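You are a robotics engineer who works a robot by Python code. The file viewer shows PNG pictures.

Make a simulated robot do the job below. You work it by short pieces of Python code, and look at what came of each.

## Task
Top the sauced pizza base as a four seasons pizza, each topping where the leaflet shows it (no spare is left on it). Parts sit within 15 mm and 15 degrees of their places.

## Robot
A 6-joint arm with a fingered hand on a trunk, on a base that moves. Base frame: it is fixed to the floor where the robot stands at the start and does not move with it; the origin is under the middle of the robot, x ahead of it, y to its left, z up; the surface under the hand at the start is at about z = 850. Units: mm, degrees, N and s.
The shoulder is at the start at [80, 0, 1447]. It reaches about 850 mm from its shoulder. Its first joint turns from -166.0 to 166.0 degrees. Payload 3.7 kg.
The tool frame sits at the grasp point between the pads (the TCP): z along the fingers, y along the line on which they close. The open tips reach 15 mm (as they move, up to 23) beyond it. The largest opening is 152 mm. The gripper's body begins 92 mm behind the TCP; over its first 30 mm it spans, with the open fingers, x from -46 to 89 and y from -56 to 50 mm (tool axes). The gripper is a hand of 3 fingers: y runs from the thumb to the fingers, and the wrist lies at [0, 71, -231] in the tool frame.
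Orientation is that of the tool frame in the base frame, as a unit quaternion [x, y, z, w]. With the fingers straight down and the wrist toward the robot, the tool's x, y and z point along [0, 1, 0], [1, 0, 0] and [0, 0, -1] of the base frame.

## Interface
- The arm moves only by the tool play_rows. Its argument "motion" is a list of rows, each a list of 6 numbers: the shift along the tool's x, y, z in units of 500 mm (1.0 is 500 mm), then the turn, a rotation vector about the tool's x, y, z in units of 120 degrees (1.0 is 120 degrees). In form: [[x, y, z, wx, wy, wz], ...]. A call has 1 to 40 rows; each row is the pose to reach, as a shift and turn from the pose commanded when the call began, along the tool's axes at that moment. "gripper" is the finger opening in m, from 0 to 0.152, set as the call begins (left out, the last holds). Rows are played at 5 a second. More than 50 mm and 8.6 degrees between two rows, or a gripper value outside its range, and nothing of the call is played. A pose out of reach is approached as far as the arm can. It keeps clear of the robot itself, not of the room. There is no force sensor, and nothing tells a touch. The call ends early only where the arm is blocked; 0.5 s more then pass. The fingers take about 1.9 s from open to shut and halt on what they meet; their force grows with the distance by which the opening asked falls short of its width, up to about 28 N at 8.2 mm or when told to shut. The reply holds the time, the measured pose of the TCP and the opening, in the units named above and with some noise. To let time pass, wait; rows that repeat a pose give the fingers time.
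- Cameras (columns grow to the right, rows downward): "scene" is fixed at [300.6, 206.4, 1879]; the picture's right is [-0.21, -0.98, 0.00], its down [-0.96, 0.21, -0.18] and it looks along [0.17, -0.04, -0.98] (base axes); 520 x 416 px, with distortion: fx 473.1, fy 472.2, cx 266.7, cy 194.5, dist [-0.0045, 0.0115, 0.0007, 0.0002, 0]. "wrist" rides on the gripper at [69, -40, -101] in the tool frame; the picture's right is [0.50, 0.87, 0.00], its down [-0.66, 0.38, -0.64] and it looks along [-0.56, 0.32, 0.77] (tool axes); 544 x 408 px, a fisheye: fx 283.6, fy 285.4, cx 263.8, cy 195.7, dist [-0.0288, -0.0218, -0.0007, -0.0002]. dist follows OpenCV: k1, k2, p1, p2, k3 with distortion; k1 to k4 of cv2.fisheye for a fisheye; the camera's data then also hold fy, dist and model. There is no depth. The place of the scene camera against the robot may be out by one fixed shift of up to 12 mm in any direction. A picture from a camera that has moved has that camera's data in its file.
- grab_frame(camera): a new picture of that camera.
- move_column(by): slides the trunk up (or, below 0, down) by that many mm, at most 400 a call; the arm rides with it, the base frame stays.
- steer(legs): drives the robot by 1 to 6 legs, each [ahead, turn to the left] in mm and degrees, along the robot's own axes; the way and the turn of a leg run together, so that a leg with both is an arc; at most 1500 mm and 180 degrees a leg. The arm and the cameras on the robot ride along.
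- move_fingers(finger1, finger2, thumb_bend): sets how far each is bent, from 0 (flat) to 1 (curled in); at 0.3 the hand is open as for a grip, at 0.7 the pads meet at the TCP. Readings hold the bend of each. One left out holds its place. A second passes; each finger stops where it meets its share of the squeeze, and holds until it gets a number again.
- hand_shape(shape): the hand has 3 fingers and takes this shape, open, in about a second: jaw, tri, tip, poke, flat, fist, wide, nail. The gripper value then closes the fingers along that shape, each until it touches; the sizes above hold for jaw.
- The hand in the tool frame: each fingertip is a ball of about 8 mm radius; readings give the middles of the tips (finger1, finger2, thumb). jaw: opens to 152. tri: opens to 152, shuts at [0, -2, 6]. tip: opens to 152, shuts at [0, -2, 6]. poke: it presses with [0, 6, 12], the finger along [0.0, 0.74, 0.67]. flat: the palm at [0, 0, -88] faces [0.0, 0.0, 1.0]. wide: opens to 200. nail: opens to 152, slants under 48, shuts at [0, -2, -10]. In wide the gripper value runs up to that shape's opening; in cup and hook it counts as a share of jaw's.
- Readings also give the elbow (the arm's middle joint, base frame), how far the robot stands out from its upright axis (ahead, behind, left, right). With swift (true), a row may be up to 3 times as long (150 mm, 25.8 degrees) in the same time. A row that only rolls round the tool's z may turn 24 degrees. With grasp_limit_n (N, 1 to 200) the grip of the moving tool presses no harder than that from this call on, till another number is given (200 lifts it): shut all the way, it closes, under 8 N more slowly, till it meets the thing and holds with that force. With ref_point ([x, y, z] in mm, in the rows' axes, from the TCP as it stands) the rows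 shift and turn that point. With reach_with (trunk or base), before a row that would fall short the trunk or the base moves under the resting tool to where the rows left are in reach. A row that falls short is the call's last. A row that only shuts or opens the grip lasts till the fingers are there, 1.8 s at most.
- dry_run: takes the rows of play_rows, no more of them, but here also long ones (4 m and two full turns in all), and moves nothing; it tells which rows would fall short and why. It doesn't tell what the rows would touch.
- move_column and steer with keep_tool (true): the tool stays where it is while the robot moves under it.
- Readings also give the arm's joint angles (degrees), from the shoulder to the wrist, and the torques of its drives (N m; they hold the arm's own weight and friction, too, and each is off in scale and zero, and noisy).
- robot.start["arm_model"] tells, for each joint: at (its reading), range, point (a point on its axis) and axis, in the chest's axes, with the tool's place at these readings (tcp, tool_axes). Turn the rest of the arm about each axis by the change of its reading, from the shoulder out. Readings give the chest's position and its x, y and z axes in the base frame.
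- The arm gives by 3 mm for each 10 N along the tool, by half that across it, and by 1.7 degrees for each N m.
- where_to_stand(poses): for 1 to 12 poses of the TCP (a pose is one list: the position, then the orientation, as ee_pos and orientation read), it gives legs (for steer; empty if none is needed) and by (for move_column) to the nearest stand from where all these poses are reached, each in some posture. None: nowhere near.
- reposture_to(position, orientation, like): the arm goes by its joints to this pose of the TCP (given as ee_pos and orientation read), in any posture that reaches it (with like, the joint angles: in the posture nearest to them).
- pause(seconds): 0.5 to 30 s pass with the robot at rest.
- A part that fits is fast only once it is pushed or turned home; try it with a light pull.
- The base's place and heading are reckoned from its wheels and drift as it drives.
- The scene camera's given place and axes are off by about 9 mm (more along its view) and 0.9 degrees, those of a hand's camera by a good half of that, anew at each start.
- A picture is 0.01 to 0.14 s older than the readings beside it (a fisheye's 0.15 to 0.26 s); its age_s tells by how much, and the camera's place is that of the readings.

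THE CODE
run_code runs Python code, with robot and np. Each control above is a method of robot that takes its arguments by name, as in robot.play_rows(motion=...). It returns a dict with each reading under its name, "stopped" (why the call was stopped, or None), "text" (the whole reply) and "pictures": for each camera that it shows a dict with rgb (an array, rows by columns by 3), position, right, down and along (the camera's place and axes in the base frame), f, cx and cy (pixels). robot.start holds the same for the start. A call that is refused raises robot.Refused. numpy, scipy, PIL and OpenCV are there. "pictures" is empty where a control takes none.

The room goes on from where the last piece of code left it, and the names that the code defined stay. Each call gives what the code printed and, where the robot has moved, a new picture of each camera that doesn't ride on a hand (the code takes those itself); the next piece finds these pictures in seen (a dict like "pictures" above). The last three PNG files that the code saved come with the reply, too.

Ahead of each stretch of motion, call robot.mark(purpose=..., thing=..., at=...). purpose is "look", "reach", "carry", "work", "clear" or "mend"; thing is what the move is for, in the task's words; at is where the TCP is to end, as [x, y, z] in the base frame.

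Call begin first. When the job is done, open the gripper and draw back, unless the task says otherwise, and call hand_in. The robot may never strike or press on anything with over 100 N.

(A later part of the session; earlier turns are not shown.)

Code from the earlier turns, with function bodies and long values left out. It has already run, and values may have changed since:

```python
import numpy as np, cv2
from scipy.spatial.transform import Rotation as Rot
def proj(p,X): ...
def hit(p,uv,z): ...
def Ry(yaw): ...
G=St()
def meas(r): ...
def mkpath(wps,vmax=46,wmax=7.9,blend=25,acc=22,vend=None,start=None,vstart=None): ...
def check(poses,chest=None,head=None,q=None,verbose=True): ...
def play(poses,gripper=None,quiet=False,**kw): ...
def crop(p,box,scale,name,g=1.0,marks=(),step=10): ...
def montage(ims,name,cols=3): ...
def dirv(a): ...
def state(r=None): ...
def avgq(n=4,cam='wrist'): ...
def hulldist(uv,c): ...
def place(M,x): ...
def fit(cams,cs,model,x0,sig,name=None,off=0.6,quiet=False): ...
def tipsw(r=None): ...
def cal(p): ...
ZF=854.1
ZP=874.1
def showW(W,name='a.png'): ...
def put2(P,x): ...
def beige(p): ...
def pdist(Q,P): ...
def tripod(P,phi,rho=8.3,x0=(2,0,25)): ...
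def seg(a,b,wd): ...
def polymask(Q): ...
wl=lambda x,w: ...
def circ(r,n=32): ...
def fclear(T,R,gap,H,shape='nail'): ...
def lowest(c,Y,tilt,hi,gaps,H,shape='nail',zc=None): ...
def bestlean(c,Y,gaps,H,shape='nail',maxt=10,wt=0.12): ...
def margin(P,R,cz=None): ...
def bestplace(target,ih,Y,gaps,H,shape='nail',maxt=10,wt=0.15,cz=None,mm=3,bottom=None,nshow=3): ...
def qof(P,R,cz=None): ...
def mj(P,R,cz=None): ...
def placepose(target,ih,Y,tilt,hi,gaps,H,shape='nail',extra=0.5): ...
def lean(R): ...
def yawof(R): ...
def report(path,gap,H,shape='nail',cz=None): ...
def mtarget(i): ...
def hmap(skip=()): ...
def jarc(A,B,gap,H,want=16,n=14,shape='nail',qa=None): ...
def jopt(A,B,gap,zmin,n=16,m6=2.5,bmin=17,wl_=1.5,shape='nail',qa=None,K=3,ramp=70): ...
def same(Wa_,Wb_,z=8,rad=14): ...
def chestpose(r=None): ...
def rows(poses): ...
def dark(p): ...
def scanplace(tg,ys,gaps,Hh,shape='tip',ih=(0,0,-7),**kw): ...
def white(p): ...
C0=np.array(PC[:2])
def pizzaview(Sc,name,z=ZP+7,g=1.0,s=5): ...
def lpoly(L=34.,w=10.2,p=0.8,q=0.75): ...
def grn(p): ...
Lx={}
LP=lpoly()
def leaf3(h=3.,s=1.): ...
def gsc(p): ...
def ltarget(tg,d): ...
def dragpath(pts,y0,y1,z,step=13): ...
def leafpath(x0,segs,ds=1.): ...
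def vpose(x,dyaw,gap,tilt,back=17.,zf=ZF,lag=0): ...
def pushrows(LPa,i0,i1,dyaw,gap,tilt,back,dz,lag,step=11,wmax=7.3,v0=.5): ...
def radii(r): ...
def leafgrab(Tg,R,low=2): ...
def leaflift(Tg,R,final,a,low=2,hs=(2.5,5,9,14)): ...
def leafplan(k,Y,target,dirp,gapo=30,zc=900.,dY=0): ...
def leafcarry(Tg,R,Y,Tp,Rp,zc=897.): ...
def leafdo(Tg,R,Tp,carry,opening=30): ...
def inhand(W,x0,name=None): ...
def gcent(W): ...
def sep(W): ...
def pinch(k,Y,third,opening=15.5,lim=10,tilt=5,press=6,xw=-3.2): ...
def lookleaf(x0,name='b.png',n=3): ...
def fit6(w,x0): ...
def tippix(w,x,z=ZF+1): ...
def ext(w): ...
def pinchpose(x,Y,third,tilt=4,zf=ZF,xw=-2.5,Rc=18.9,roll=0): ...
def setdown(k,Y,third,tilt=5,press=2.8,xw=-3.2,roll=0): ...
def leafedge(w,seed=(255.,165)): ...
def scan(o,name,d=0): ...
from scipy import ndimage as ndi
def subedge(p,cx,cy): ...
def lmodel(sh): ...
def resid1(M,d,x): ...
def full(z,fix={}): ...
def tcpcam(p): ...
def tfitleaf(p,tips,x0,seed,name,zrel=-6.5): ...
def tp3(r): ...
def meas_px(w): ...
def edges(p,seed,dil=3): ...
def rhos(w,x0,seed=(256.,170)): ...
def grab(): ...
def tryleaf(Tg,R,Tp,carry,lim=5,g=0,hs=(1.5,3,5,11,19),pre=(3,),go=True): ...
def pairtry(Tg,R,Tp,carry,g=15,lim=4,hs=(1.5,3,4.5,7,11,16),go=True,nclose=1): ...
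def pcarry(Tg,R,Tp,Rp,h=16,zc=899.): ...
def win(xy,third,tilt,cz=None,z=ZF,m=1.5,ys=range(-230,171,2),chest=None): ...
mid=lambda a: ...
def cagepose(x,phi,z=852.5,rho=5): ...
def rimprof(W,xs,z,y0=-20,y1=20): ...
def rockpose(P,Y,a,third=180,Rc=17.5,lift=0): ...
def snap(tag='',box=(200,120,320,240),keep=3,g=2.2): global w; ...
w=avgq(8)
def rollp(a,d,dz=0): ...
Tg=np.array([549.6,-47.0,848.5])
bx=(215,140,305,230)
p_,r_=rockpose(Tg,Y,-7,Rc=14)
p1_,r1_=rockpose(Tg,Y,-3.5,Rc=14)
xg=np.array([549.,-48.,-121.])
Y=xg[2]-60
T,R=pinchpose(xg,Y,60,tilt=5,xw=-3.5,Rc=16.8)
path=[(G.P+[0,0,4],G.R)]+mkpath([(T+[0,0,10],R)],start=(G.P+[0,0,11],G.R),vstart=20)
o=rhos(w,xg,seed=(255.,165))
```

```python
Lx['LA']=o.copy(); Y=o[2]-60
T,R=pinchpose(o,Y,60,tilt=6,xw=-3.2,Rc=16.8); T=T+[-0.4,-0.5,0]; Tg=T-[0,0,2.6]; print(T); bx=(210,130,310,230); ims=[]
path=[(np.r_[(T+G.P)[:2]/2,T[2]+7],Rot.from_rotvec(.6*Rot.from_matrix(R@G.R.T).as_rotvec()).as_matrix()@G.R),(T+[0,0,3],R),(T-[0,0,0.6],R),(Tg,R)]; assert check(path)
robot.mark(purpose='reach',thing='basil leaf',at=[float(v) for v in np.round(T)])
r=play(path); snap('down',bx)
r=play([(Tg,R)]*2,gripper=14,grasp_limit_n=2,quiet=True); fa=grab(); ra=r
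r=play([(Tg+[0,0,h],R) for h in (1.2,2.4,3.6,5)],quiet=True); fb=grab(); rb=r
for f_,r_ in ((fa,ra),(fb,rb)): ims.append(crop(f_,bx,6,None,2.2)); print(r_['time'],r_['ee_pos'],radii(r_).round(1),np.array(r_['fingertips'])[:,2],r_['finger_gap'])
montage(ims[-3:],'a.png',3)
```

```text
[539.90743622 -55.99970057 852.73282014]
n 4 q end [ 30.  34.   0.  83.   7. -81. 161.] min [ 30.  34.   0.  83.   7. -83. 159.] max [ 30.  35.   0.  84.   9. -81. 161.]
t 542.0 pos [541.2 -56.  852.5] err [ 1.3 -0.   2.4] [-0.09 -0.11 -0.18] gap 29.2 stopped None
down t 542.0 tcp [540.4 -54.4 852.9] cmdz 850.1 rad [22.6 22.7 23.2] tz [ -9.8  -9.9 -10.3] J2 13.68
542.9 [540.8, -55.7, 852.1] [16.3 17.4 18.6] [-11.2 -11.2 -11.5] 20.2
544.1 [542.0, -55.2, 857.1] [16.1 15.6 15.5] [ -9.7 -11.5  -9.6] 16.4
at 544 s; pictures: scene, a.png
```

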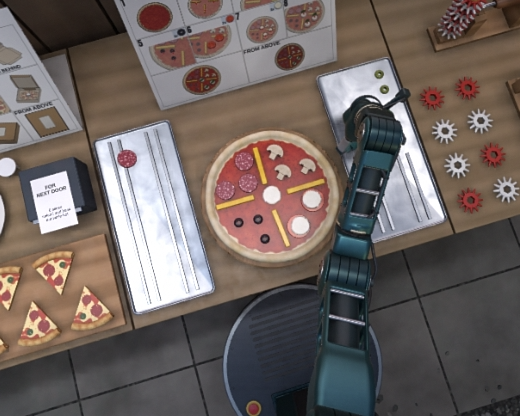

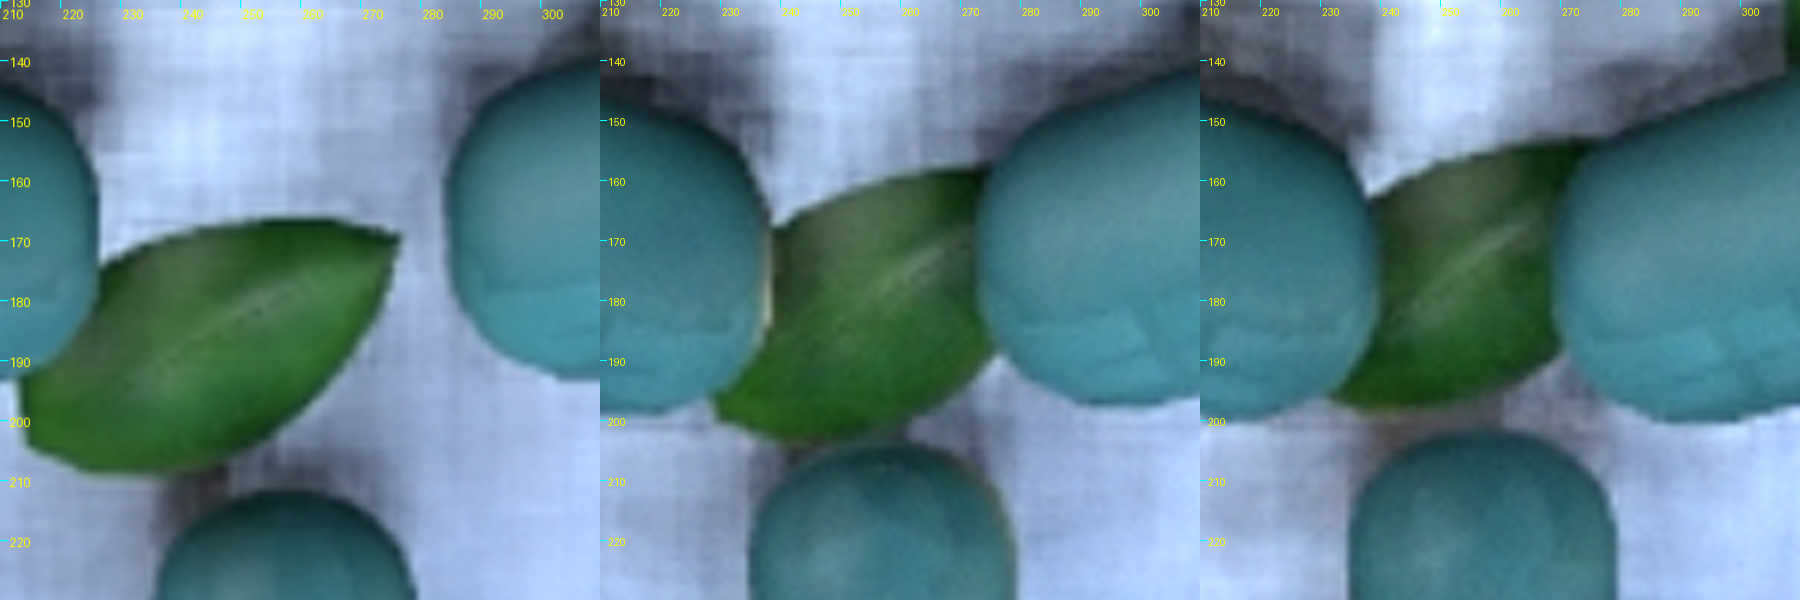

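```python
Y=-194.; Th=np.r_[G.P[:2]+[-1.5,-1.5],862.]; path=mkpath([(Th,Ry(Y))]); print(check(path))
robot.mark(purpose='reach',thing='basil leaf',at=[float(v) for v in np.round(Th-[0,0,10])])
r=play(path,gripper=32,grasp_limit_n=200)
ims=[]; snap('over',keep=1,box=(190,90,350,250)); o=rhos(w,np.array([539,-57.,-122.]),seed=(255.,165))
oC=rhos(w,Lx['LC'],seed=tuple(proj(cal(w),np.r_[Lx['LC'][:2],ZF+2])))
```

```text
n 4 q end [ 32.  34.   0.  87.   8. -81. 169.] min [ 30.  34.   0.  84.   7. -82. 162.] max [ 32.  35.   0.  87.   8. -81. 169.]
True
t 545.4 pos [542.4 -56.9 862.6] err [4.  0.6 0.6] [0.11 0.23 0.03] gap 31.5 stopped None
over t 545.4 tcp [540.9 -56.3 862.1] cmdz 862.0 rad [24.5 23.7 24.4] tz [ -9.5  -9.9 -10.3] J2 15.77
leaf [ 541.7  -56.7 -119.3] rho [ 9.6 11.4 12.8] fingers in leaf frame [[23.9, -7.0], [-16.6, -17.7], [-6.2, 22.7]]
Traceback (most recent call last):
  File "code353", line 5, in <module>
    oC=rhos(w,Lx['LC'],seed=tuple(proj(cal(w),np.r_[Lx['LC'][:2],ZF+2])))
  File "code312", line 8, in rhos
    pw=cal(w); cw=leafedge(w,seed)
                  ~~~~~~~~^^^^^^^^
  File "code250", line 2, in leafedge
    a=w['rgb'].astype(np.float32); cw=outline(w,'green',np.array(seed),sc=gsc(w),excl=False)
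                                      ~~~~~~~^^^^^^^^^^^^^^^^^^^^^^^^^^^^^^^^^^^^^^^^^^^^^^^
  File "code31", line 19, in outline
    c=np.concatenate(out)
ValueError: need at least one array to concatenate
at 545 s; pictures: scene, a.png
```

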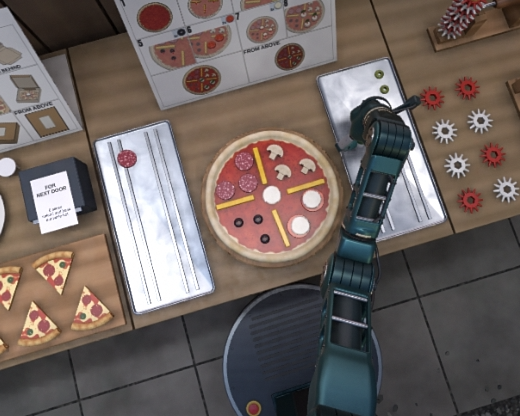

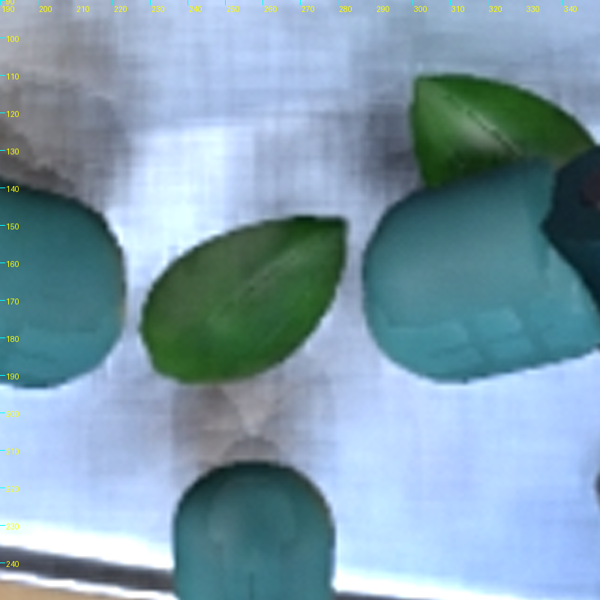

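```python
Lx['LA']=o.copy(); R=Ry(Y); P0=G.P.copy(); Tg=np.r_[P0[:2]+[0.5,0.5],850.]
robot.mark(purpose='work',thing='basil leaf',at=[564.,-61.,852.5])
r=play([(P0-[0,0,2],R),(Tg+[0,0,6],R),(Tg+[0,0,2.5],R),(Tg,R)],gripper=24,quiet=True)
path=[(Tg+d*dirv(-12),R) for d in (2,6,12,19,24,26)]; assert check(path)
r=play(path,gripper=15,grasp_limit_n=1.5); bx=(210,130,310,230); ims=[]; snap('cage',bx); state()
```

```text
n 6 q end [ 31.  37.   0.  77.   8. -75. 169.] min [ 31.  33.   0.  77.   8. -79. 169.] max [ 32.  37.   0.  84.   8. -75. 169.]
t 548.1 pos [565.9 -61.8 850.6] err [1.6 0.6 0.6] [-0.05  0.25 -0.06] gap 20.8 stopped None
cage t 548.1 tcp [565.  -60.4 853.1] cmdz 850.0 rad [17.2 19.1 17.6] tz [-11.3  -9.8 -11. ] J2 15.34
tips [[14.8, 8.7, -11.3], [-16.4, 9.8, -9.8], [-0.3, -17.6, -11.0]] bend [0.71, 0.71, 0.57] tq [-0.59, 15.34, 2.7, 5.42, 0.24, 0.22, -0.03] gap 20.8
at 548 s; pictures: scene, a.png
```

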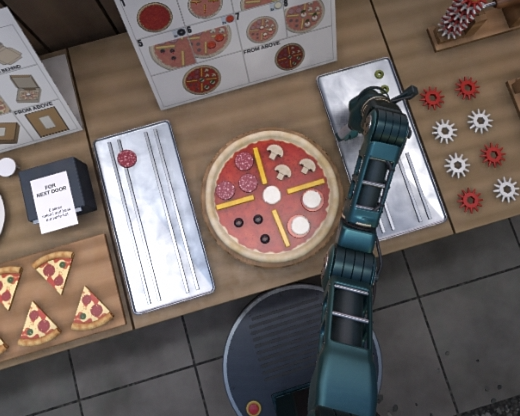

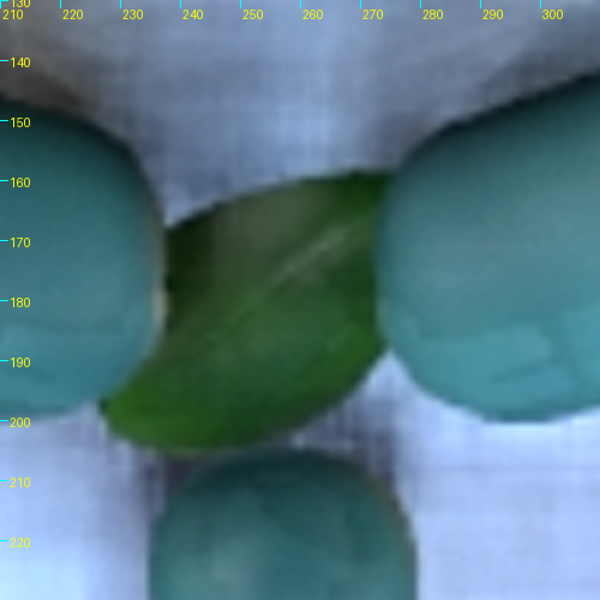

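```python
Pc=G.P.copy(); path=[rockpose(Pc,Y,a,lift=l) for a,l in ((3,.2),(6,.4),(9,.6),(12,.8))]; assert check(path)
robot.mark(purpose='work',thing='basil leaf',at=[float(v) for v in np.round(path[-1][0])])
r=play(path); snap('rock',bx); state(); print(tipsw().round(1))
```

```text
n 4 q end [ 32.  29.   0.  89.  11. -67. 168.] min [ 31.  29.   0.  80.   8. -74. 168.] max [ 32.  35.   0.  89.  11. -67. 169.]
t 549.4 pos [565.1 -61.2 853.9] err [0.5 1.3 1.2] [-0.24  0.01 -0.07] gap 19.9 stopped None
rock t 549.4 tcp [566.6 -60.5 854.5] cmdz 852.7 rad [16.5 16.8 17.6] tz [-10.7 -11.3 -11. ] J2 14.28
tips [[14.7, 7.4, -10.7], [-14.4, 8.6, -11.3], [-0.3, -17.6, -11.0]] bend [0.72, 0.71, 0.57] tq [-0.43, 14.28, 3.19, 5.58, 0.23, 0.07, 0.06] gap 19.9
[[552.3 -73.1 862.9]
 [558.2 -44.6 863.1]
 [579.7 -64.5 868.3]]
at 549 s; pictures: scene, a.png
```

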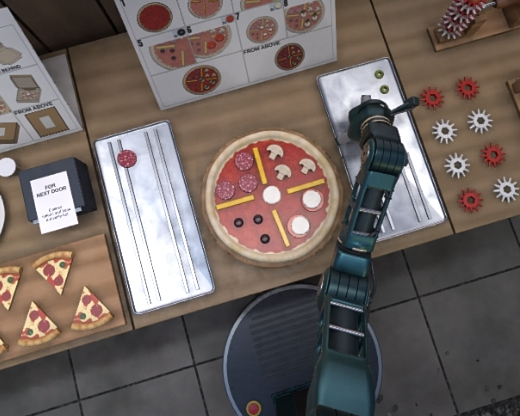

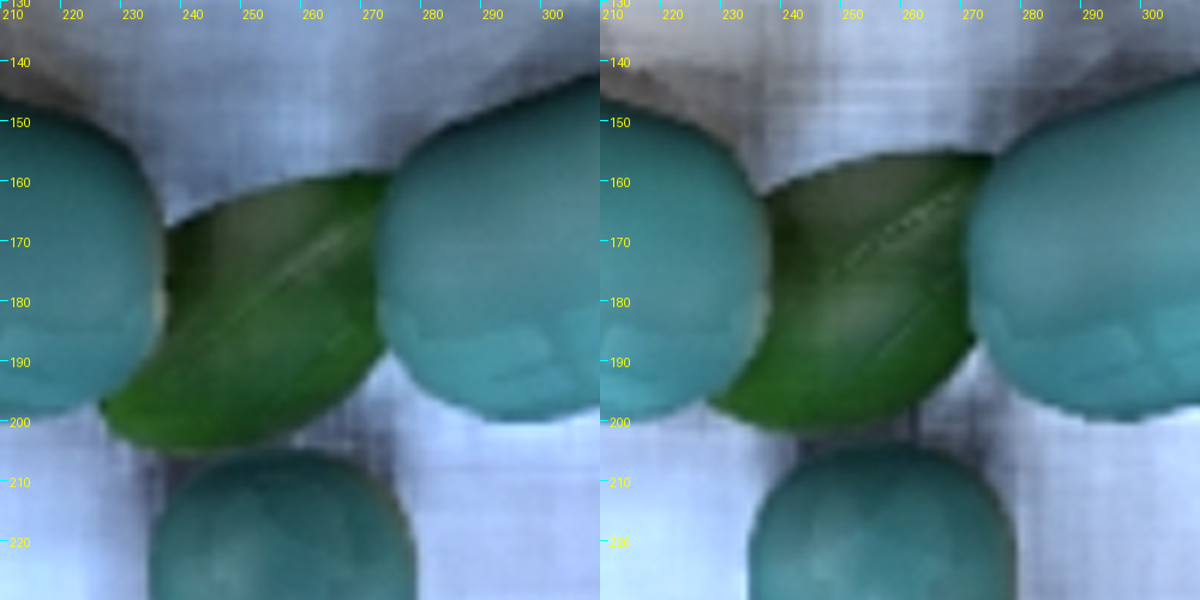

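```python
w=avgq(8); wR=w; pw=cal(w); cw=leafedge(w,(255.,180)); print(len(cw))
crop(w,(205,135,300,215),11,'c.png',2.4,marks=[tuple(c) for c in cw[::6]])
```

```text
79
at 549 s; pictures: c.png
```

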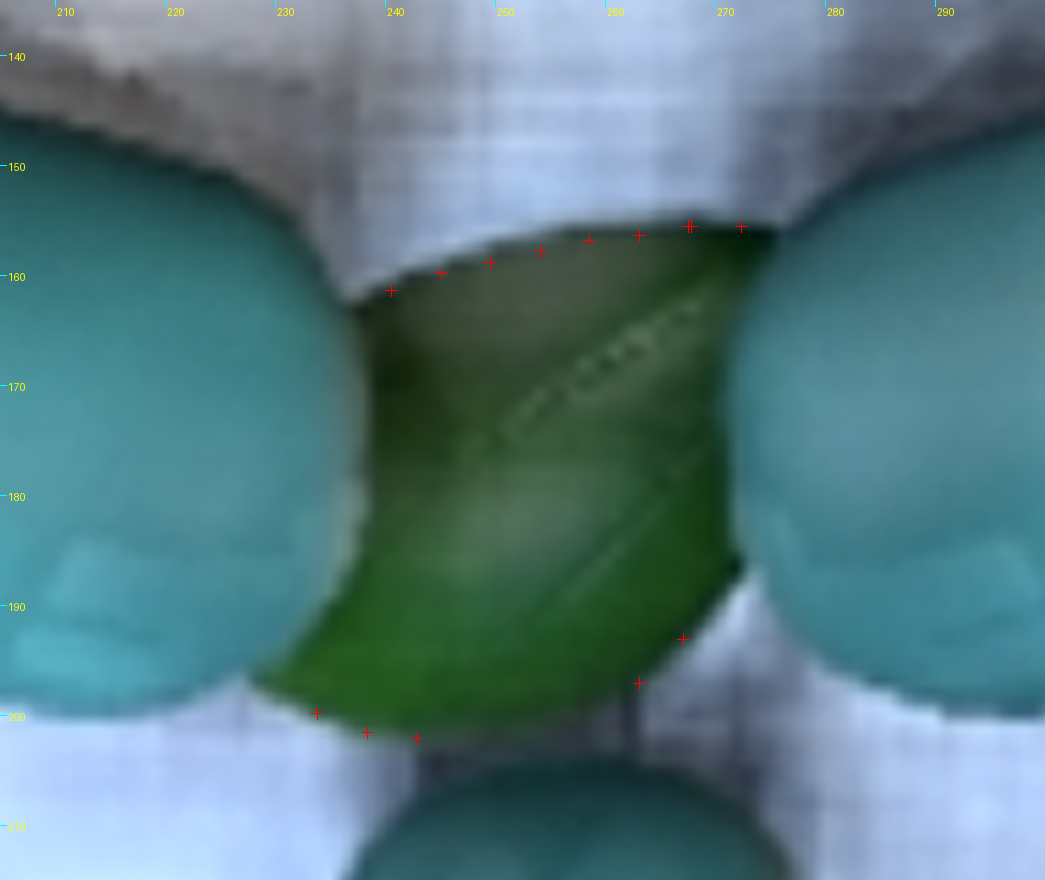

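```python
ax=dirv(Y+180-90)
for a in (0,6,12,18):
    rv=a*ax; z=ZF+0.6+np.sin(np.radians(a))*12
    for s in (0.97,1.0):
        x=fit([pw],[cw],leaf3,[565,-59,z,-120,rv[0],rv[1],3,s],[5,5,.3,35,.01,.01,.3,.001],None,off=.2,quiet=True)
        d=hulldist(proj(pw,place(leaf3(*x[6:]),x)),cw)-.2; print(a,s,x.round(1),np.sqrt(np.mean(d**2)).round(2))
```

```text
0 0.97 [ 568.6  -60.9  854.7 -119.6   -0.     0.     3.     1. ] 0.25
0 1.0 [ 568.6  -60.9  854.6 -123.    -0.     0.     3.     1. ] 0.49
6 0.97 [ 568.8  -61.5  855.8 -121.6   -1.5   -5.8    3.     1. ] 0.57
6 1.0 [ 568.9  -61.5  855.8 -125.7   -1.5   -5.8    3.     1. ] 0.95
12 0.97 [ 568.9  -62.2  857.  -123.8   -2.9  -11.6    3.     1. ] 0.96
12 1.0 [ 569.1  -62.2  857.  -128.3   -2.9  -11.6    3.     1. ] 1.42
18 0.97 [ 568.9  -63.   858.2 -125.5   -4.4  -17.5    3.     1. ] 1.28
18 1.0 [ 569.2  -63.   858.2 -130.3   -4.4  -17.5    3.     1. ] 1.84
at 549 s; pictures: none, as the robot has not moved
```

```python
for a in (-6,0,6,12,18):
    z=ZF+0.6+np.sin(np.radians(abs(a)))*12
    for s in (0.95,0.97,1.0):
        x=fit([pw],[cw],leaf3,[568,-60,z,-120,0.28*a,0.96*a,3,s],[5,5,.3,35,.01,.01,.3,.001],None,off=.2,quiet=True)
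        d=hulldist(proj(pw,place(leaf3(*x[6:]),x)),cw)-.2; print(a,s,x.round(1),np.sqrt(np.mean(d**2)).round(2))
P_,R_=tcpcam(w); print(np.array([P_+R_@q for q in np.array(G.last['fingertips'])]).round(1))
```

```text
-6 0.95 [ 568.8  -61.5  855.9 -118.8   -1.7   -5.8    3.     0.9] 0.36
-6 0.97 [ 568.8  -61.5  855.8 -121.4   -1.7   -5.8    3.     1. ] 0.56
-6 1.0 [ 568.9  -61.5  855.8 -125.4   -1.7   -5.8    3.     1. ] 0.94
0 0.95 [ 568.6  -60.9  854.7 -117.3    0.    -0.     3.     1. ] 0.26
0 0.97 [ 568.6  -60.9  854.7 -119.6   -0.     0.     3.     1. ] 0.25
0 1.0 [ 568.7  -60.9  854.6 -123.    -0.     0.     3.     1. ] 0.49
6 0.95 [ 568.3  -61.9  856.  -118.1    1.7    5.8    3.     1. ] 0.48
6 0.97 [ 568.3  -61.9  856.  -120.3    1.7    5.8    3.     1. ] 0.37
6 1.0 [ 568.3  -61.9  855.9 -123.2    1.7    5.8    3.     1. ] 0.37
12 0.95 [ 567.9  -63.   857.3 -118.2    3.4   11.5    3.     1. ] 0.84
12 0.97 [ 567.9  -63.   857.3 -120.4    3.4   11.5    3.     1. ] 0.7
12 1.0 [ 568.   -63.   857.2 -123.2    3.4   11.5    3.     1. ] 0.54
18 0.95 [ 567.3  -64.2  858.5 -117.5    5.    17.3    3.     1. ] 1.31
18 0.97 [ 567.3  -64.2  858.5 -119.6    5.    17.3    3.     1. ] 1.16
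18 1.0 [ 567.5  -64.1  858.5 -122.5    5.    17.3    3.     1. ] 0.96
[[553.9 -72.5 863.5]
 [559.6 -43.9 863.7]
 [581.1 -63.7 868.9]]
at 549 s; pictures: none, as the robot has not moved
```

```python
Lx['LA']=np.array([568.6,-60.9,-119.])
T,R=cagepose(Lx['LC'],-90,rho=5.5); Y=Lx['LC'][2]-90; print(T,mj(T-[0,0,12],R),mj(T+[0,0,20],R))
path=[(G.P+[0,0,4],G.R)]+mkpath([(G.P+[-6,-3,18],G.R),(T+[4,2,16],R),(T+[0,0,10],R)],start=(G.P+[0,0,8],G.R),vstart=15,blend=8,vend=12); assert check(path)
robot.mark(purpose='reach',thing='basil leaf',at=[float(v) for v in np.round(T)])
r=play(path,gripper=31,grasp_limit_n=200)
ims=[]; snap('over',keep=1,box=(190,100,330,240)); o=rhos(w,Lx['LC'],seed=(255.,165))
```

```text
[515.20768867 -83.94957494 852.5       ] J6   9 b47 J6   4 b51
n 14 q end [  42.   46.    0.   63.   42. -109.   97.] min [  32.   29.    0.   63.   11. -109.   97.] max [ 42.  46.   0.  92.  43. -68. 168.]
t 552.6 pos [518.4 -84.3 864.3] err [ 3.2 -0.4  1.8] [-0.11  0.03 -0.1 ] gap 29.5 stopped None
over t 552.6 tcp [516.7 -82.7 864.4] cmdz 862.5 rad [23.  24.  24.1] tz [-9.4 -9.1 -9.9] J2 17.58
leaf [517.  -85.4 -28.5] rho [ 7.6  9.1 16.2] fingers in leaf frame [[18.2, -9.7], [-22.6, -9.3], [-0.9, 26.3]]
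at 553 s; pictures: scene, a.png
```

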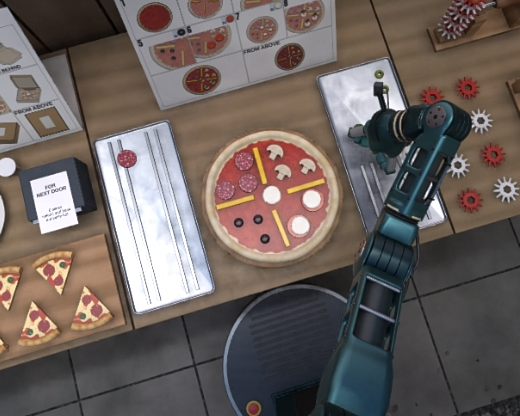

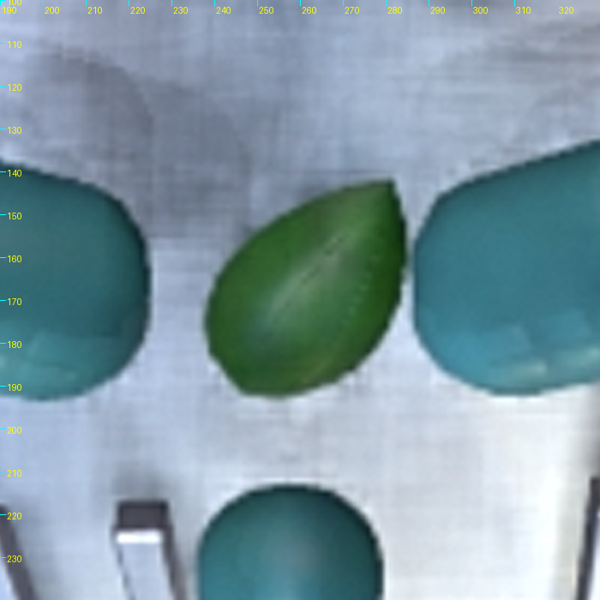

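```python
Lx['LC']=o.copy(); Tf=np.array([513.2,-87.6,852.5])
Tp,Rp=cagepose(np.r_[C0[:2],-55.],-90,z=ZP+8-1.6+1.5,rho=5.5); print(Tp,yawof(Rp))
for cz in (1254,1290,1320):
    print(cz,mj(Tf,R,cz),mj(Tf+[0,0,45],R,cz),mj(np.r_[480,50,899],Ry(-135),cz),mj(Tp+[0,0,17],Rp,cz),mj(Tp,Rp,cz))
```

```text
[454.76218896 168.71910516 882.        ] -145.0
1254 J6   7 b48 J6   1 b54 J6   4 b91 J6   8 b107 J6  11 b106
1290 J6  12 b42 J6   6 b49 J6   9 b88 J6  14 b104 J6  18 b102
1320 J6  17 b35 J6  10 b45 J6  13 b85 J6  20 b101 J6  23 b98
at 553 s; pictures: none, as the robot has not moved
```

```python
def green(W,box=(215,120,300,225)):
    s=gsc(W)[box[1]:box[3],box[0]:box[2]]>0; s=ndi.binary_opening(s,iterations=1); l,n=ndi.label(s)
    if not n: return np.zeros(5)
    k=1+np.argmax(ndi.sum(s,l,range(1,n+1))); yy,xx=np.nonzero(l==k)
    return np.array([xx.mean()+box[0],yy.mean()+box[1],np.percentile(yy,2)+box[1],np.percentile(yy,98)+box[1],len(yy)])
def trial(Tf,R,Tp,carry,press=11,g=0,lim=5,nclose=2,hs=(0,4,12),go=True,pre=True,bx=(205,115,315,225),ref=None):
    fr=[]; rs=[]; Tg=Tf-[0,0,press]
    robot.mark(purpose='reach',thing='basil leaf',at=[float(v) for v in np.round(Tf)])
    if pre: r=play([(Tf+[0,0,3],R),(Tf-[0,0,min(3,press)],R),(Tg,R)],quiet=True); rs.append(r); f0=grab()
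    r=play([(Tg,R)]*nclose,gripper=g,grasp_limit_n=lim,quiet=True); rs.append(r); fr.append(grab())
    robot.mark(purpose='carry',thing='basil leaf',at=[float(v) for v in np.round(Tp)])
    r=play([(Tf+[0,0,h],R) for h in hs],quiet=True); rs.append(r); fr.append(grab())
    c0,c1=green(fr[0]),green(fr[1]); ok=c1[2]>c0[2]-7 and c1[4]>0.4*c0[4] and c0[4]>200
    if ok and go: r=play(carry,quiet=True); rs.append(r); fr.append(grab())
    for r in rs: print(r['time'],r['ee_pos'],radii(r).round(1),np.array(r['fingertips'])[:,2],r['finger_gap'],r['joint torques'][1])
    print(c0.round(1),c1.round(1),ok)
    k=([f0] if pre else [])+fr; montage([crop(f,bx,4.4,None,2.2) for f in k],'a.png',len(k)); return ok,fr
robot.mark(purpose='reach',thing='basil leaf',at=[float(v) for v in np.round(Tf)])
r=robot.move_column(by=45.,keep_tool=True); G.last=r; print(r['time'],r['chest position'],(meas(r)[0]-G.P).round(1))
carry=pcarry(Tf,R,Tp,Rp,h=12); assert check(carry)
H=hmap(skip=('LA','LB','LC')); print([int(fclear(p,r_,16,H)[0].min()) for p,r_ in carry])
ok,fr=trial(Tf,R,Tp,carry,press=11,hs=(-5,-1,4,12))
```

```text
553.9 [-22.8, 159.9, 1294.2] [ 0.4 -1.   1.5]
n 9 q end [ 12.  14.   0. 115.  25. -97. 149.] min [  12.   14.    0.   66.   25. -109.   97.] max [ 41.  41.   0. 116.  43. -97. 149.]
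[18, 37, 25, 15, 17, 19, 13, 5, 1]
555.0 [514.7, -87.5, 850.6] [22.6 24.5 23.3] [-10.7 -10.3 -11. ] 32.0 10.56
555.9 [516.0, -89.2, 850.2] [16.5 18.1 17.7] [-10.4 -10.8 -11.4] 21.0 9.91
557.2 [516.6, -86.8, 867.4] [ 3.9 16.3 15. ] [-10.7 -10.5 -10.4] 10.7 18.49
[ 252.   181.3  155.7  206.  1787. ] [251.5 156.7 139.  186.  935. ] False
at 557 s; pictures: scene, a.png
```

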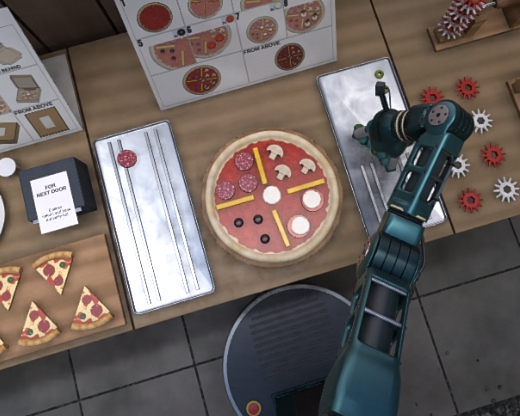

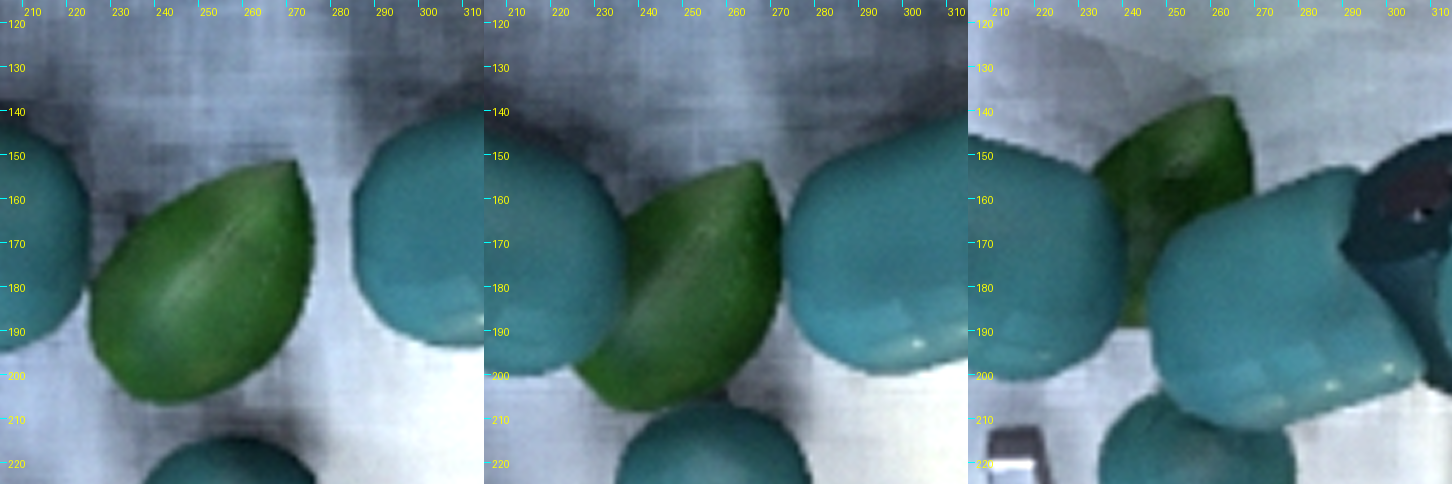

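```python
def ballc(W,seed,box):
    """centre of a fingertip ball from its outline is hard; give the leaf fit in the tool frame instead"""
def leafinhand(W,x0,seed=(252.,180),s=0.97):
    pw=cal(W); cw=leafedge(W,seed); P_,R_=tcpcam(W)
    x=fit([pw],[cw],leaf3,[x0[0],x0[1],ZF+.6,x0[2],0,0,3,s],[5,5,.3,35,.01,.01,.3,.001],None,off=.2,quiet=True); return x[[0,1,3]],P_,R_
for f_,tips in ((fr[0],G.log[-2][5]),):
    x,P_,R_=leafinhand(f_,Lx['LC']); t=np.array([P_+R_@q for q in np.array(tips)])
    print(x.round(1),P_.round(1),'rho',pdist(t[:,:2],put2(LP*.97,x))[0].round(1),t.round(1))
w=avgq(4); x,P_,R_=leafinhand(w,Lx['LC'],seed=(255.,150)); print(x.round(1),P_.round(1))
crop(fr[0],(205,135,300,225),11,'c.png',2.4)
```

```text
[517.8 -85.  -25.8] [516.  -88.2 852. ] rho [7.8 7.1 4.4] [[ 524.3 -102.3  862.4]
 [ 497.9  -89.   862.7]
 [ 524.3  -72.5  863.3]]
[516.9 -82.5 -25.1] [515.6 -86.5 866.3]
at 557 s; pictures: c.png
```

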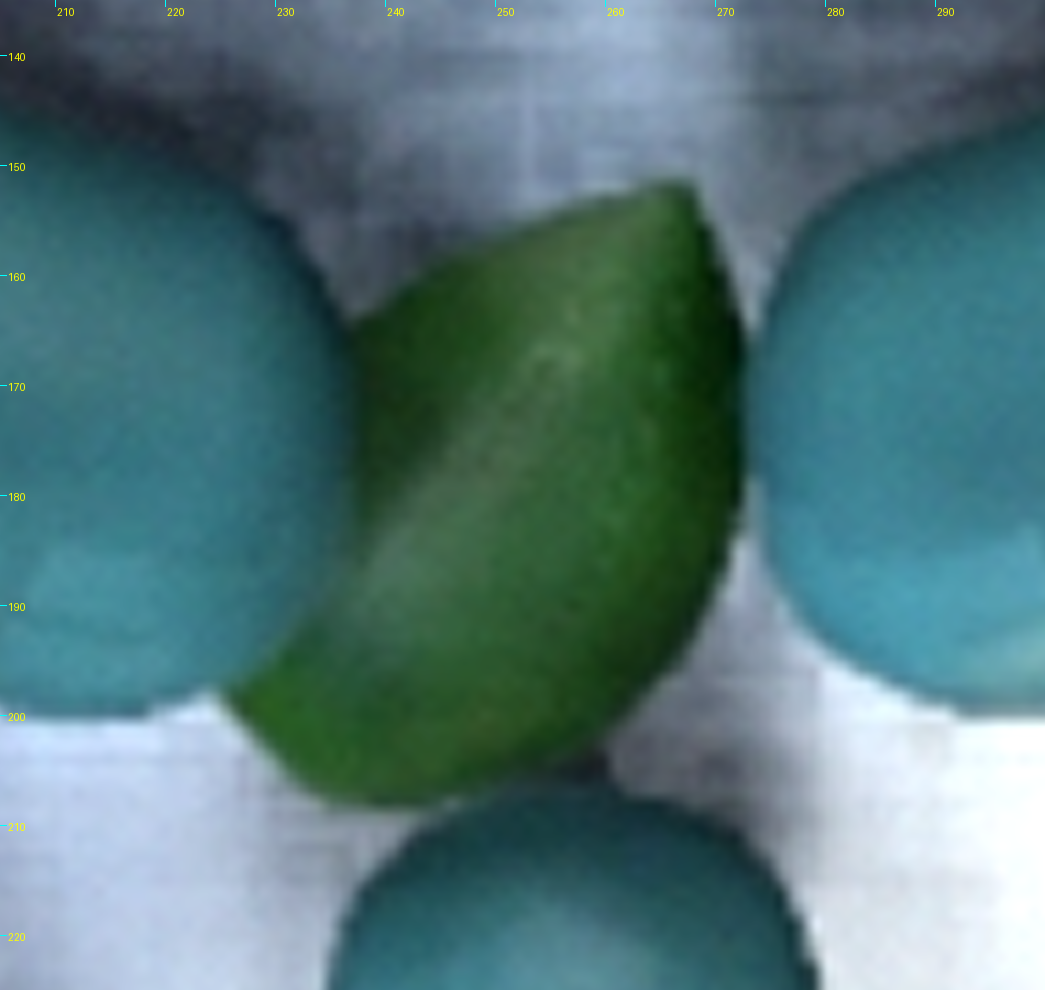

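```python
Lx['LC']=np.array([517.,-83.8,-25.5]); Y=-116.; R=Ry(Y); Tf=np.array([513.6,-85.6,852.5]); Tg=Tf-[0,0,8]; bx=(205,135,305,235); ims=[]
robot.mark(purpose='reach',thing='basil leaf',at=[float(v) for v in np.round(Tf)])
r=play([(Tf+[0,0,11],R),(Tf+[0,0,10],R),(Tf+[0,0,7],R),(Tf+[0,0,2],R),(Tf-[0,0,3],R),(Tg,R)],gripper=28,grasp_limit_n=200); snap('down',bx)
x,P_,R_=leafinhand(w,Lx['LC']); t=np.array([P_+R_@q for q in np.array(G.last['fingertips'])]); print(x.round(1),pdist(t[:,:2],put2(LP*.97,x))[0].round(1))
r=play([(Tg,R)]*6,gripper=12,grasp_limit_n=5); snap('5N',bx)
x,P_,R_=leafinhand(w,Lx['LC']); t=np.array([P_+R_@q for q in np.array(G.last['fingertips'])]); print(x.round(1),pdist(t[:,:2],put2(LP*.97,x))[0].round(1),t[:,2].round(1))
```

```text
t 558.8 pos [515.4 -86.4 851.3] err [ 1.8 -0.8  6.8] [-0.16 -0.2  -0.13] gap 28.3 stopped None
down t 558.8 tcp [516.5 -86.7 853.3] cmdz 844.5 rad [21.9 21.8 22.1] tz [ -9.7 -10.7  -9.5] J2 12.26
[517.5 -84.1 -23.5] [12.1  9.5  9.7]
t 560.2 pos [514.8 -86.8 850.8] err [ 1.2 -1.2  6.3] [-0.03 -0.11 -0.13] gap 17.7 stopped None
5N t 560.2 tcp [516.  -85.  851.8] cmdz 844.5 rad [13.9 17.6 17.7] tz [-12.4 -10.9 -10.5] J2 13.76
[517.1 -81.4 -23.4] [5.6 5.8 4.4] [864.2 862.7 862.3]
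at 560 s; pictures: scene, a.png
```

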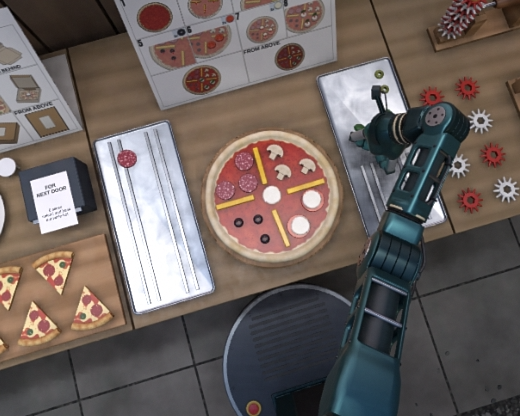

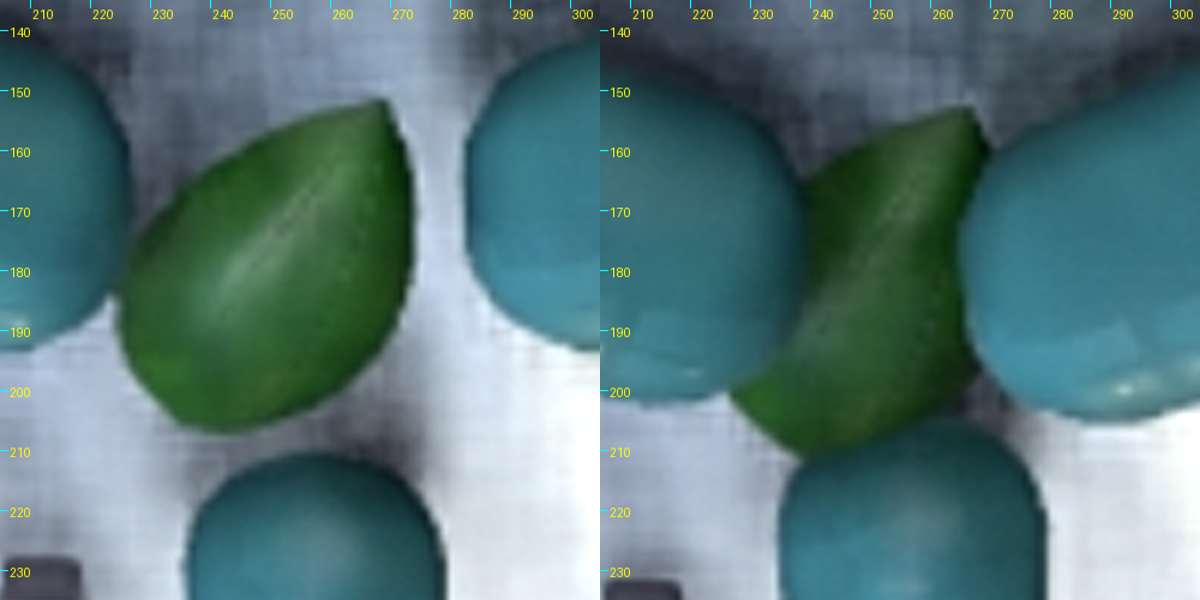

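```python
Pc=G.P.copy(); path=[rockpose(Pc,Y,a,Rc=16.3,lift=l) for a,l in ((3,.5),(6,1.),(9,1.5),(12,2.))]; assert check(path)
robot.mark(purpose='work',thing='basil leaf',at=[float(v) for v in np.round(path[-1][0])])
r=play(path); snap('rock',bx); print(tipsw().round(1))
def tiltfit(W,x0,phi,seed=(252.,180)):
    pw=cal(W); cw=leafedge(W,seed); out=[]
    for a in (0,4,8,12,16):
        z=ZF+0.6+np.sin(np.radians(a))*10.5; ax=np.radians(phi+90)
        x=fit([pw],[cw],leaf3,[x0[0],x0[1],z,x0[2],a*np.sin(ax),a*np.cos(ax),3,.97],[5,5,.3,35,.01,.01,.3,.001],None,off=.2,quiet=True)
        d=hulldist(proj(pw,place(leaf3(*x[6:]),x)),cw)-.2; out.append((a,x[:4].round(1).tolist(),float(np.sqrt(np.mean(d**2)).round(2))))
    print(*out,sep='\n')
tiltfit(w,Lx['LC'],-92)
```

```text
n 4 q end [  47.   49.    0.   40.   51. -101.   80.] min [  43.   46.    0.   40.   43. -102.   80.] max [  47.   49.    0.   49.   51. -101.   85.]
t 561.5 pos [514.7 -85.9 854.7] err [ 1.  -0.5  6.5] [-0.3   0.14 -0.14] gap 16.5 stopped None
rock t 561.5 tcp [516.2 -84.3 853.6] cmdz 848.2 rad [13.7 16.2 17. ] tz [-10.9 -11.4 -10.1] J2 14.67
[[521.1 -99.4 863.9]
 [497.6 -88.7 864.3]
 [520.5 -72.5 868. ]]
(0, [516.7, -80.9, 854.9, -23.9], 0.91)
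(4, [517.1, -81.0, 855.6, -23.7], 0.81)
(8, [517.5, -81.1, 856.3, -23.3], 0.72)
(12, [518.0, -81.2, 857.0, -23.1], 0.68)
(16, [518.5, -81.3, 857.7, -23.0], 0.69)
at 561 s; pictures: scene, a.png
```

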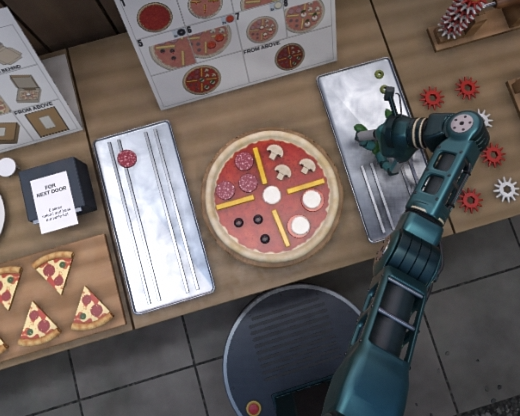

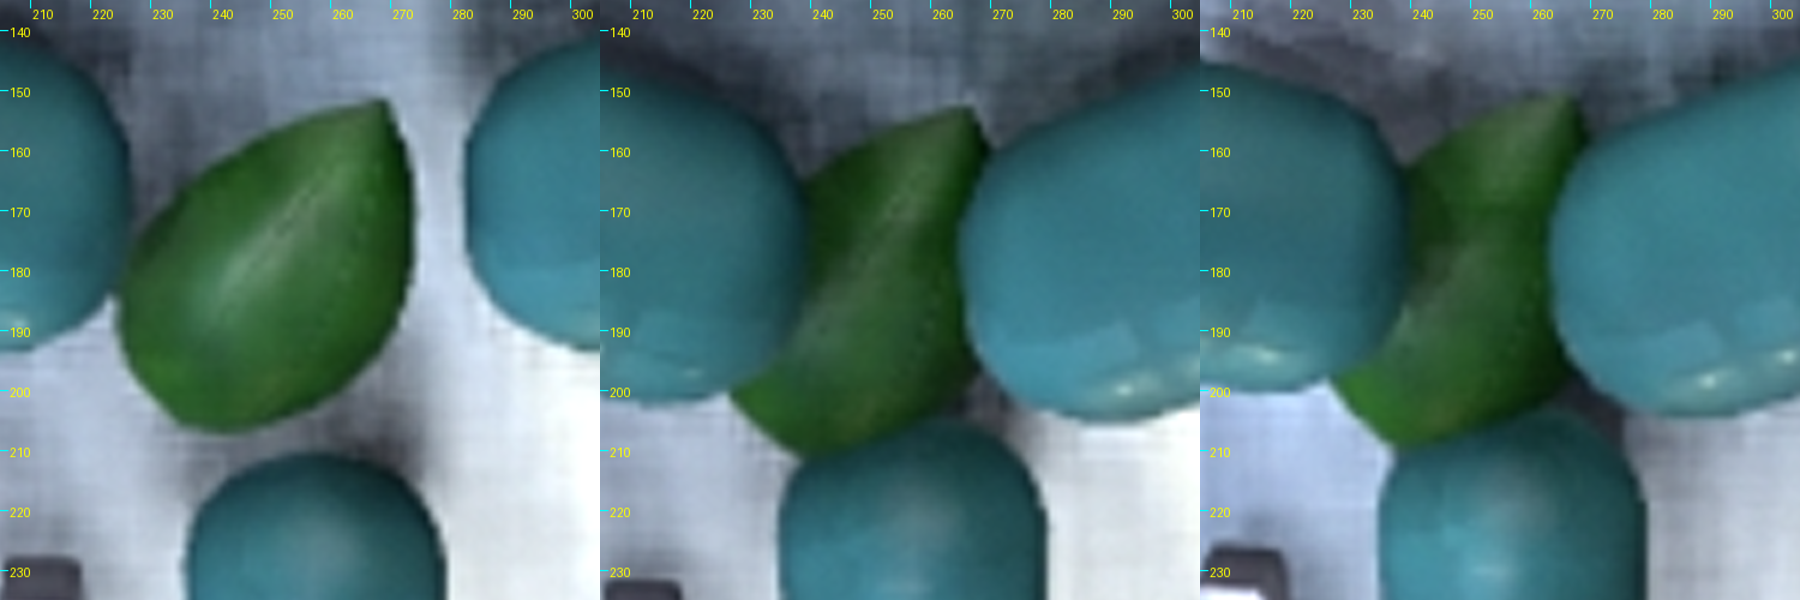

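```python
Pr=G.P.copy(); Rr=G.R.copy()
Tp,Rp=cagepose(np.r_[C0[:2],-55.],-91,z=ZP+8-1.6+1.5,rho=5.5)
carry=pcarry(Pr,Rr,Tp,Rp,h=13); print(check(carry)); H=hmap(skip=('LA','LB','LC')); print([int(fclear(p,r_,16,H)[0].min()) for p,r_ in carry])
robot.mark(purpose='carry',thing='basil leaf',at=[float(v) for v in np.round(Tp)])
c0=green(w)
r=play([(Pr+[0,0,h],Rr) for h in (1.5,3,4.5,6.5,9.5,13)],quiet=True); f1_=grab(); c1=green(f1_); ra=r
ok=c1[2]>c0[2]-6 and c1[3]>c0[3]-6 and radii(r)[2]>14.5
fr=[w,f1_]
if ok:
    r=play(carry,quiet=True); fr.append(grab())
for q in (ra,r): print(q['time'],q['ee_pos'],radii(q).round(1),np.array(q['fingertips'])[:,2],q['finger_gap'])
print(c0.round(1),c1.round(1),ok); montage([crop(f,bx,6,None,2.2) for f in fr],'a.png',len(fr))
```

```text
n 9 q end [ 12.  14.   0. 115.  25. -96. 150.] min [  12.   14.    0.   57.   25. -108.   91.] max [ 45.  43.   0. 116.  53. -96. 150.]
True
[14, 33, 29, 14, 17, 19, 13, 5, 1]
563.2 [514.6, -85.2, 863.0] [13.7 15.8 17.2] [-10.9 -10.7 -10.2] 16.8
565.5 [456.5, 167.6, 883.3] [13.7 15.6 17.2] [-10.9 -10.6 -10.2] 16.7
[ 250.8  182.   154.   207.  1545. ] [ 251.6  181.7  154.7  206.  1484. ] True
at 565 s; pictures: scene, a.png
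```

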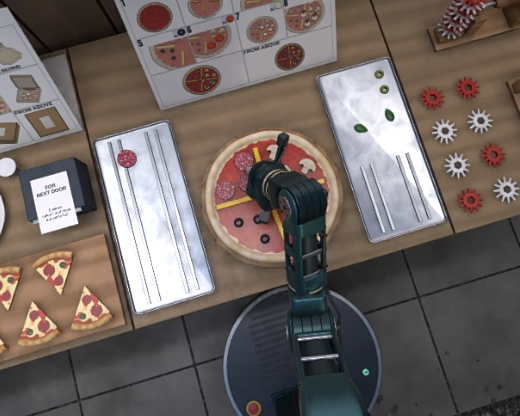

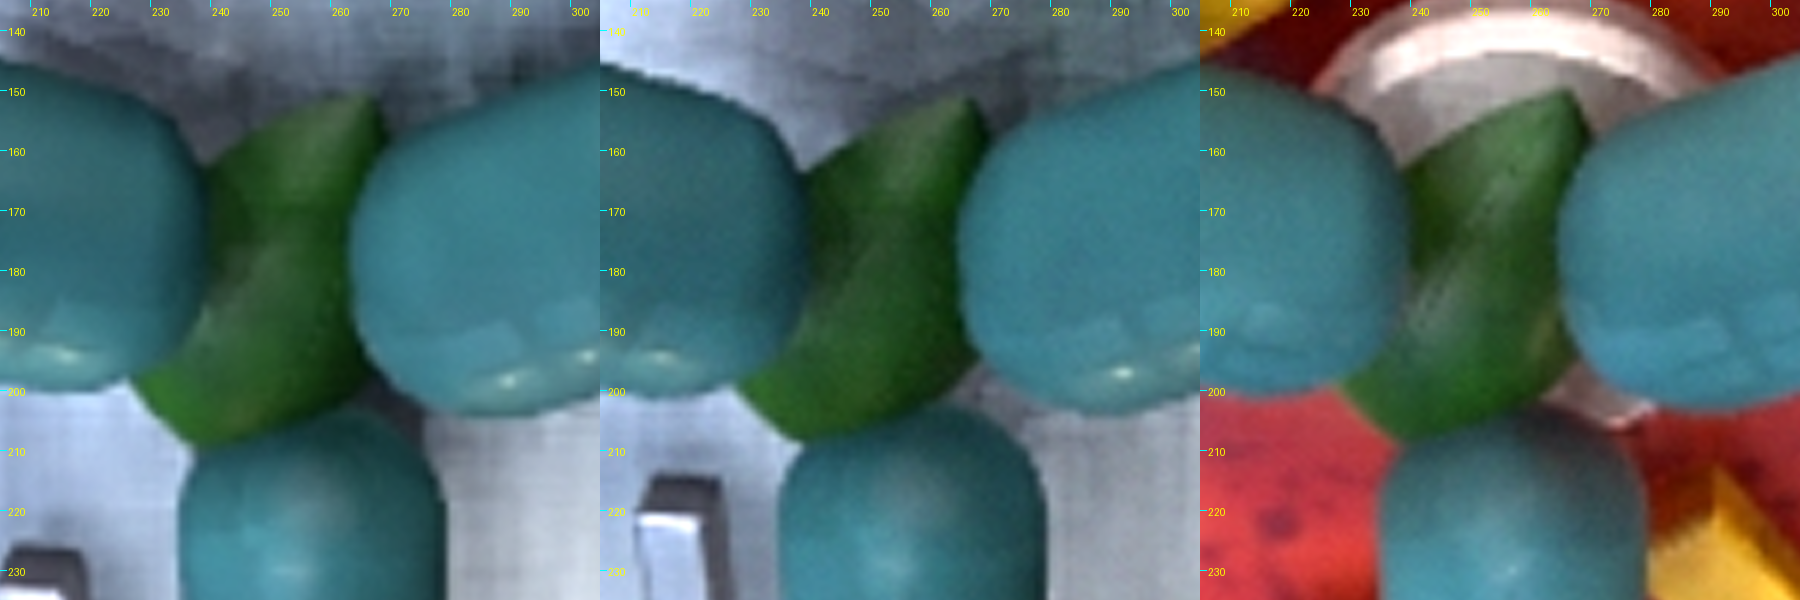

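```python
w=avgq(4); pw=cal(w); P_,R_=tcpcam(w); cw=leafedge(w,(252.,180))
x=fit([pw],[cw],leaf3,[457,168,P_[2]+2.3,-55,0,0,3,.97],[5,5,.3,35,3,3,.3,.001],'c.png',off=.2); print(P_.round(1),G.P.round(1),G.last['time'])
pts=np.array([[240,146.],[256,143],[272,146],[277,204]]); print(hit(pw,pts,ZP+8).round(1))
crop(w,(150,80,360,290),5,'a.png',1.3,marks=[proj(pw,np.array([np.r_[C0[:2]+17*dirv(a)[:2],ZP+8] for a in range(0,361,10)]))])
```

```text
fit [459.4 169.  886.1 -51.2   6.1  -3.5   3.    1. ] med res 0.25 n 71
[456.7 167.5 883.7] [454.7 168.9 882. ] 565.5
[[475.  166.1 882.1]
 [473.2 159.4 882.1]
 [469.  154.  882.1]
 [438.6 165.7 882.1]]
at 565 s; pictures: c.png, a.png
```

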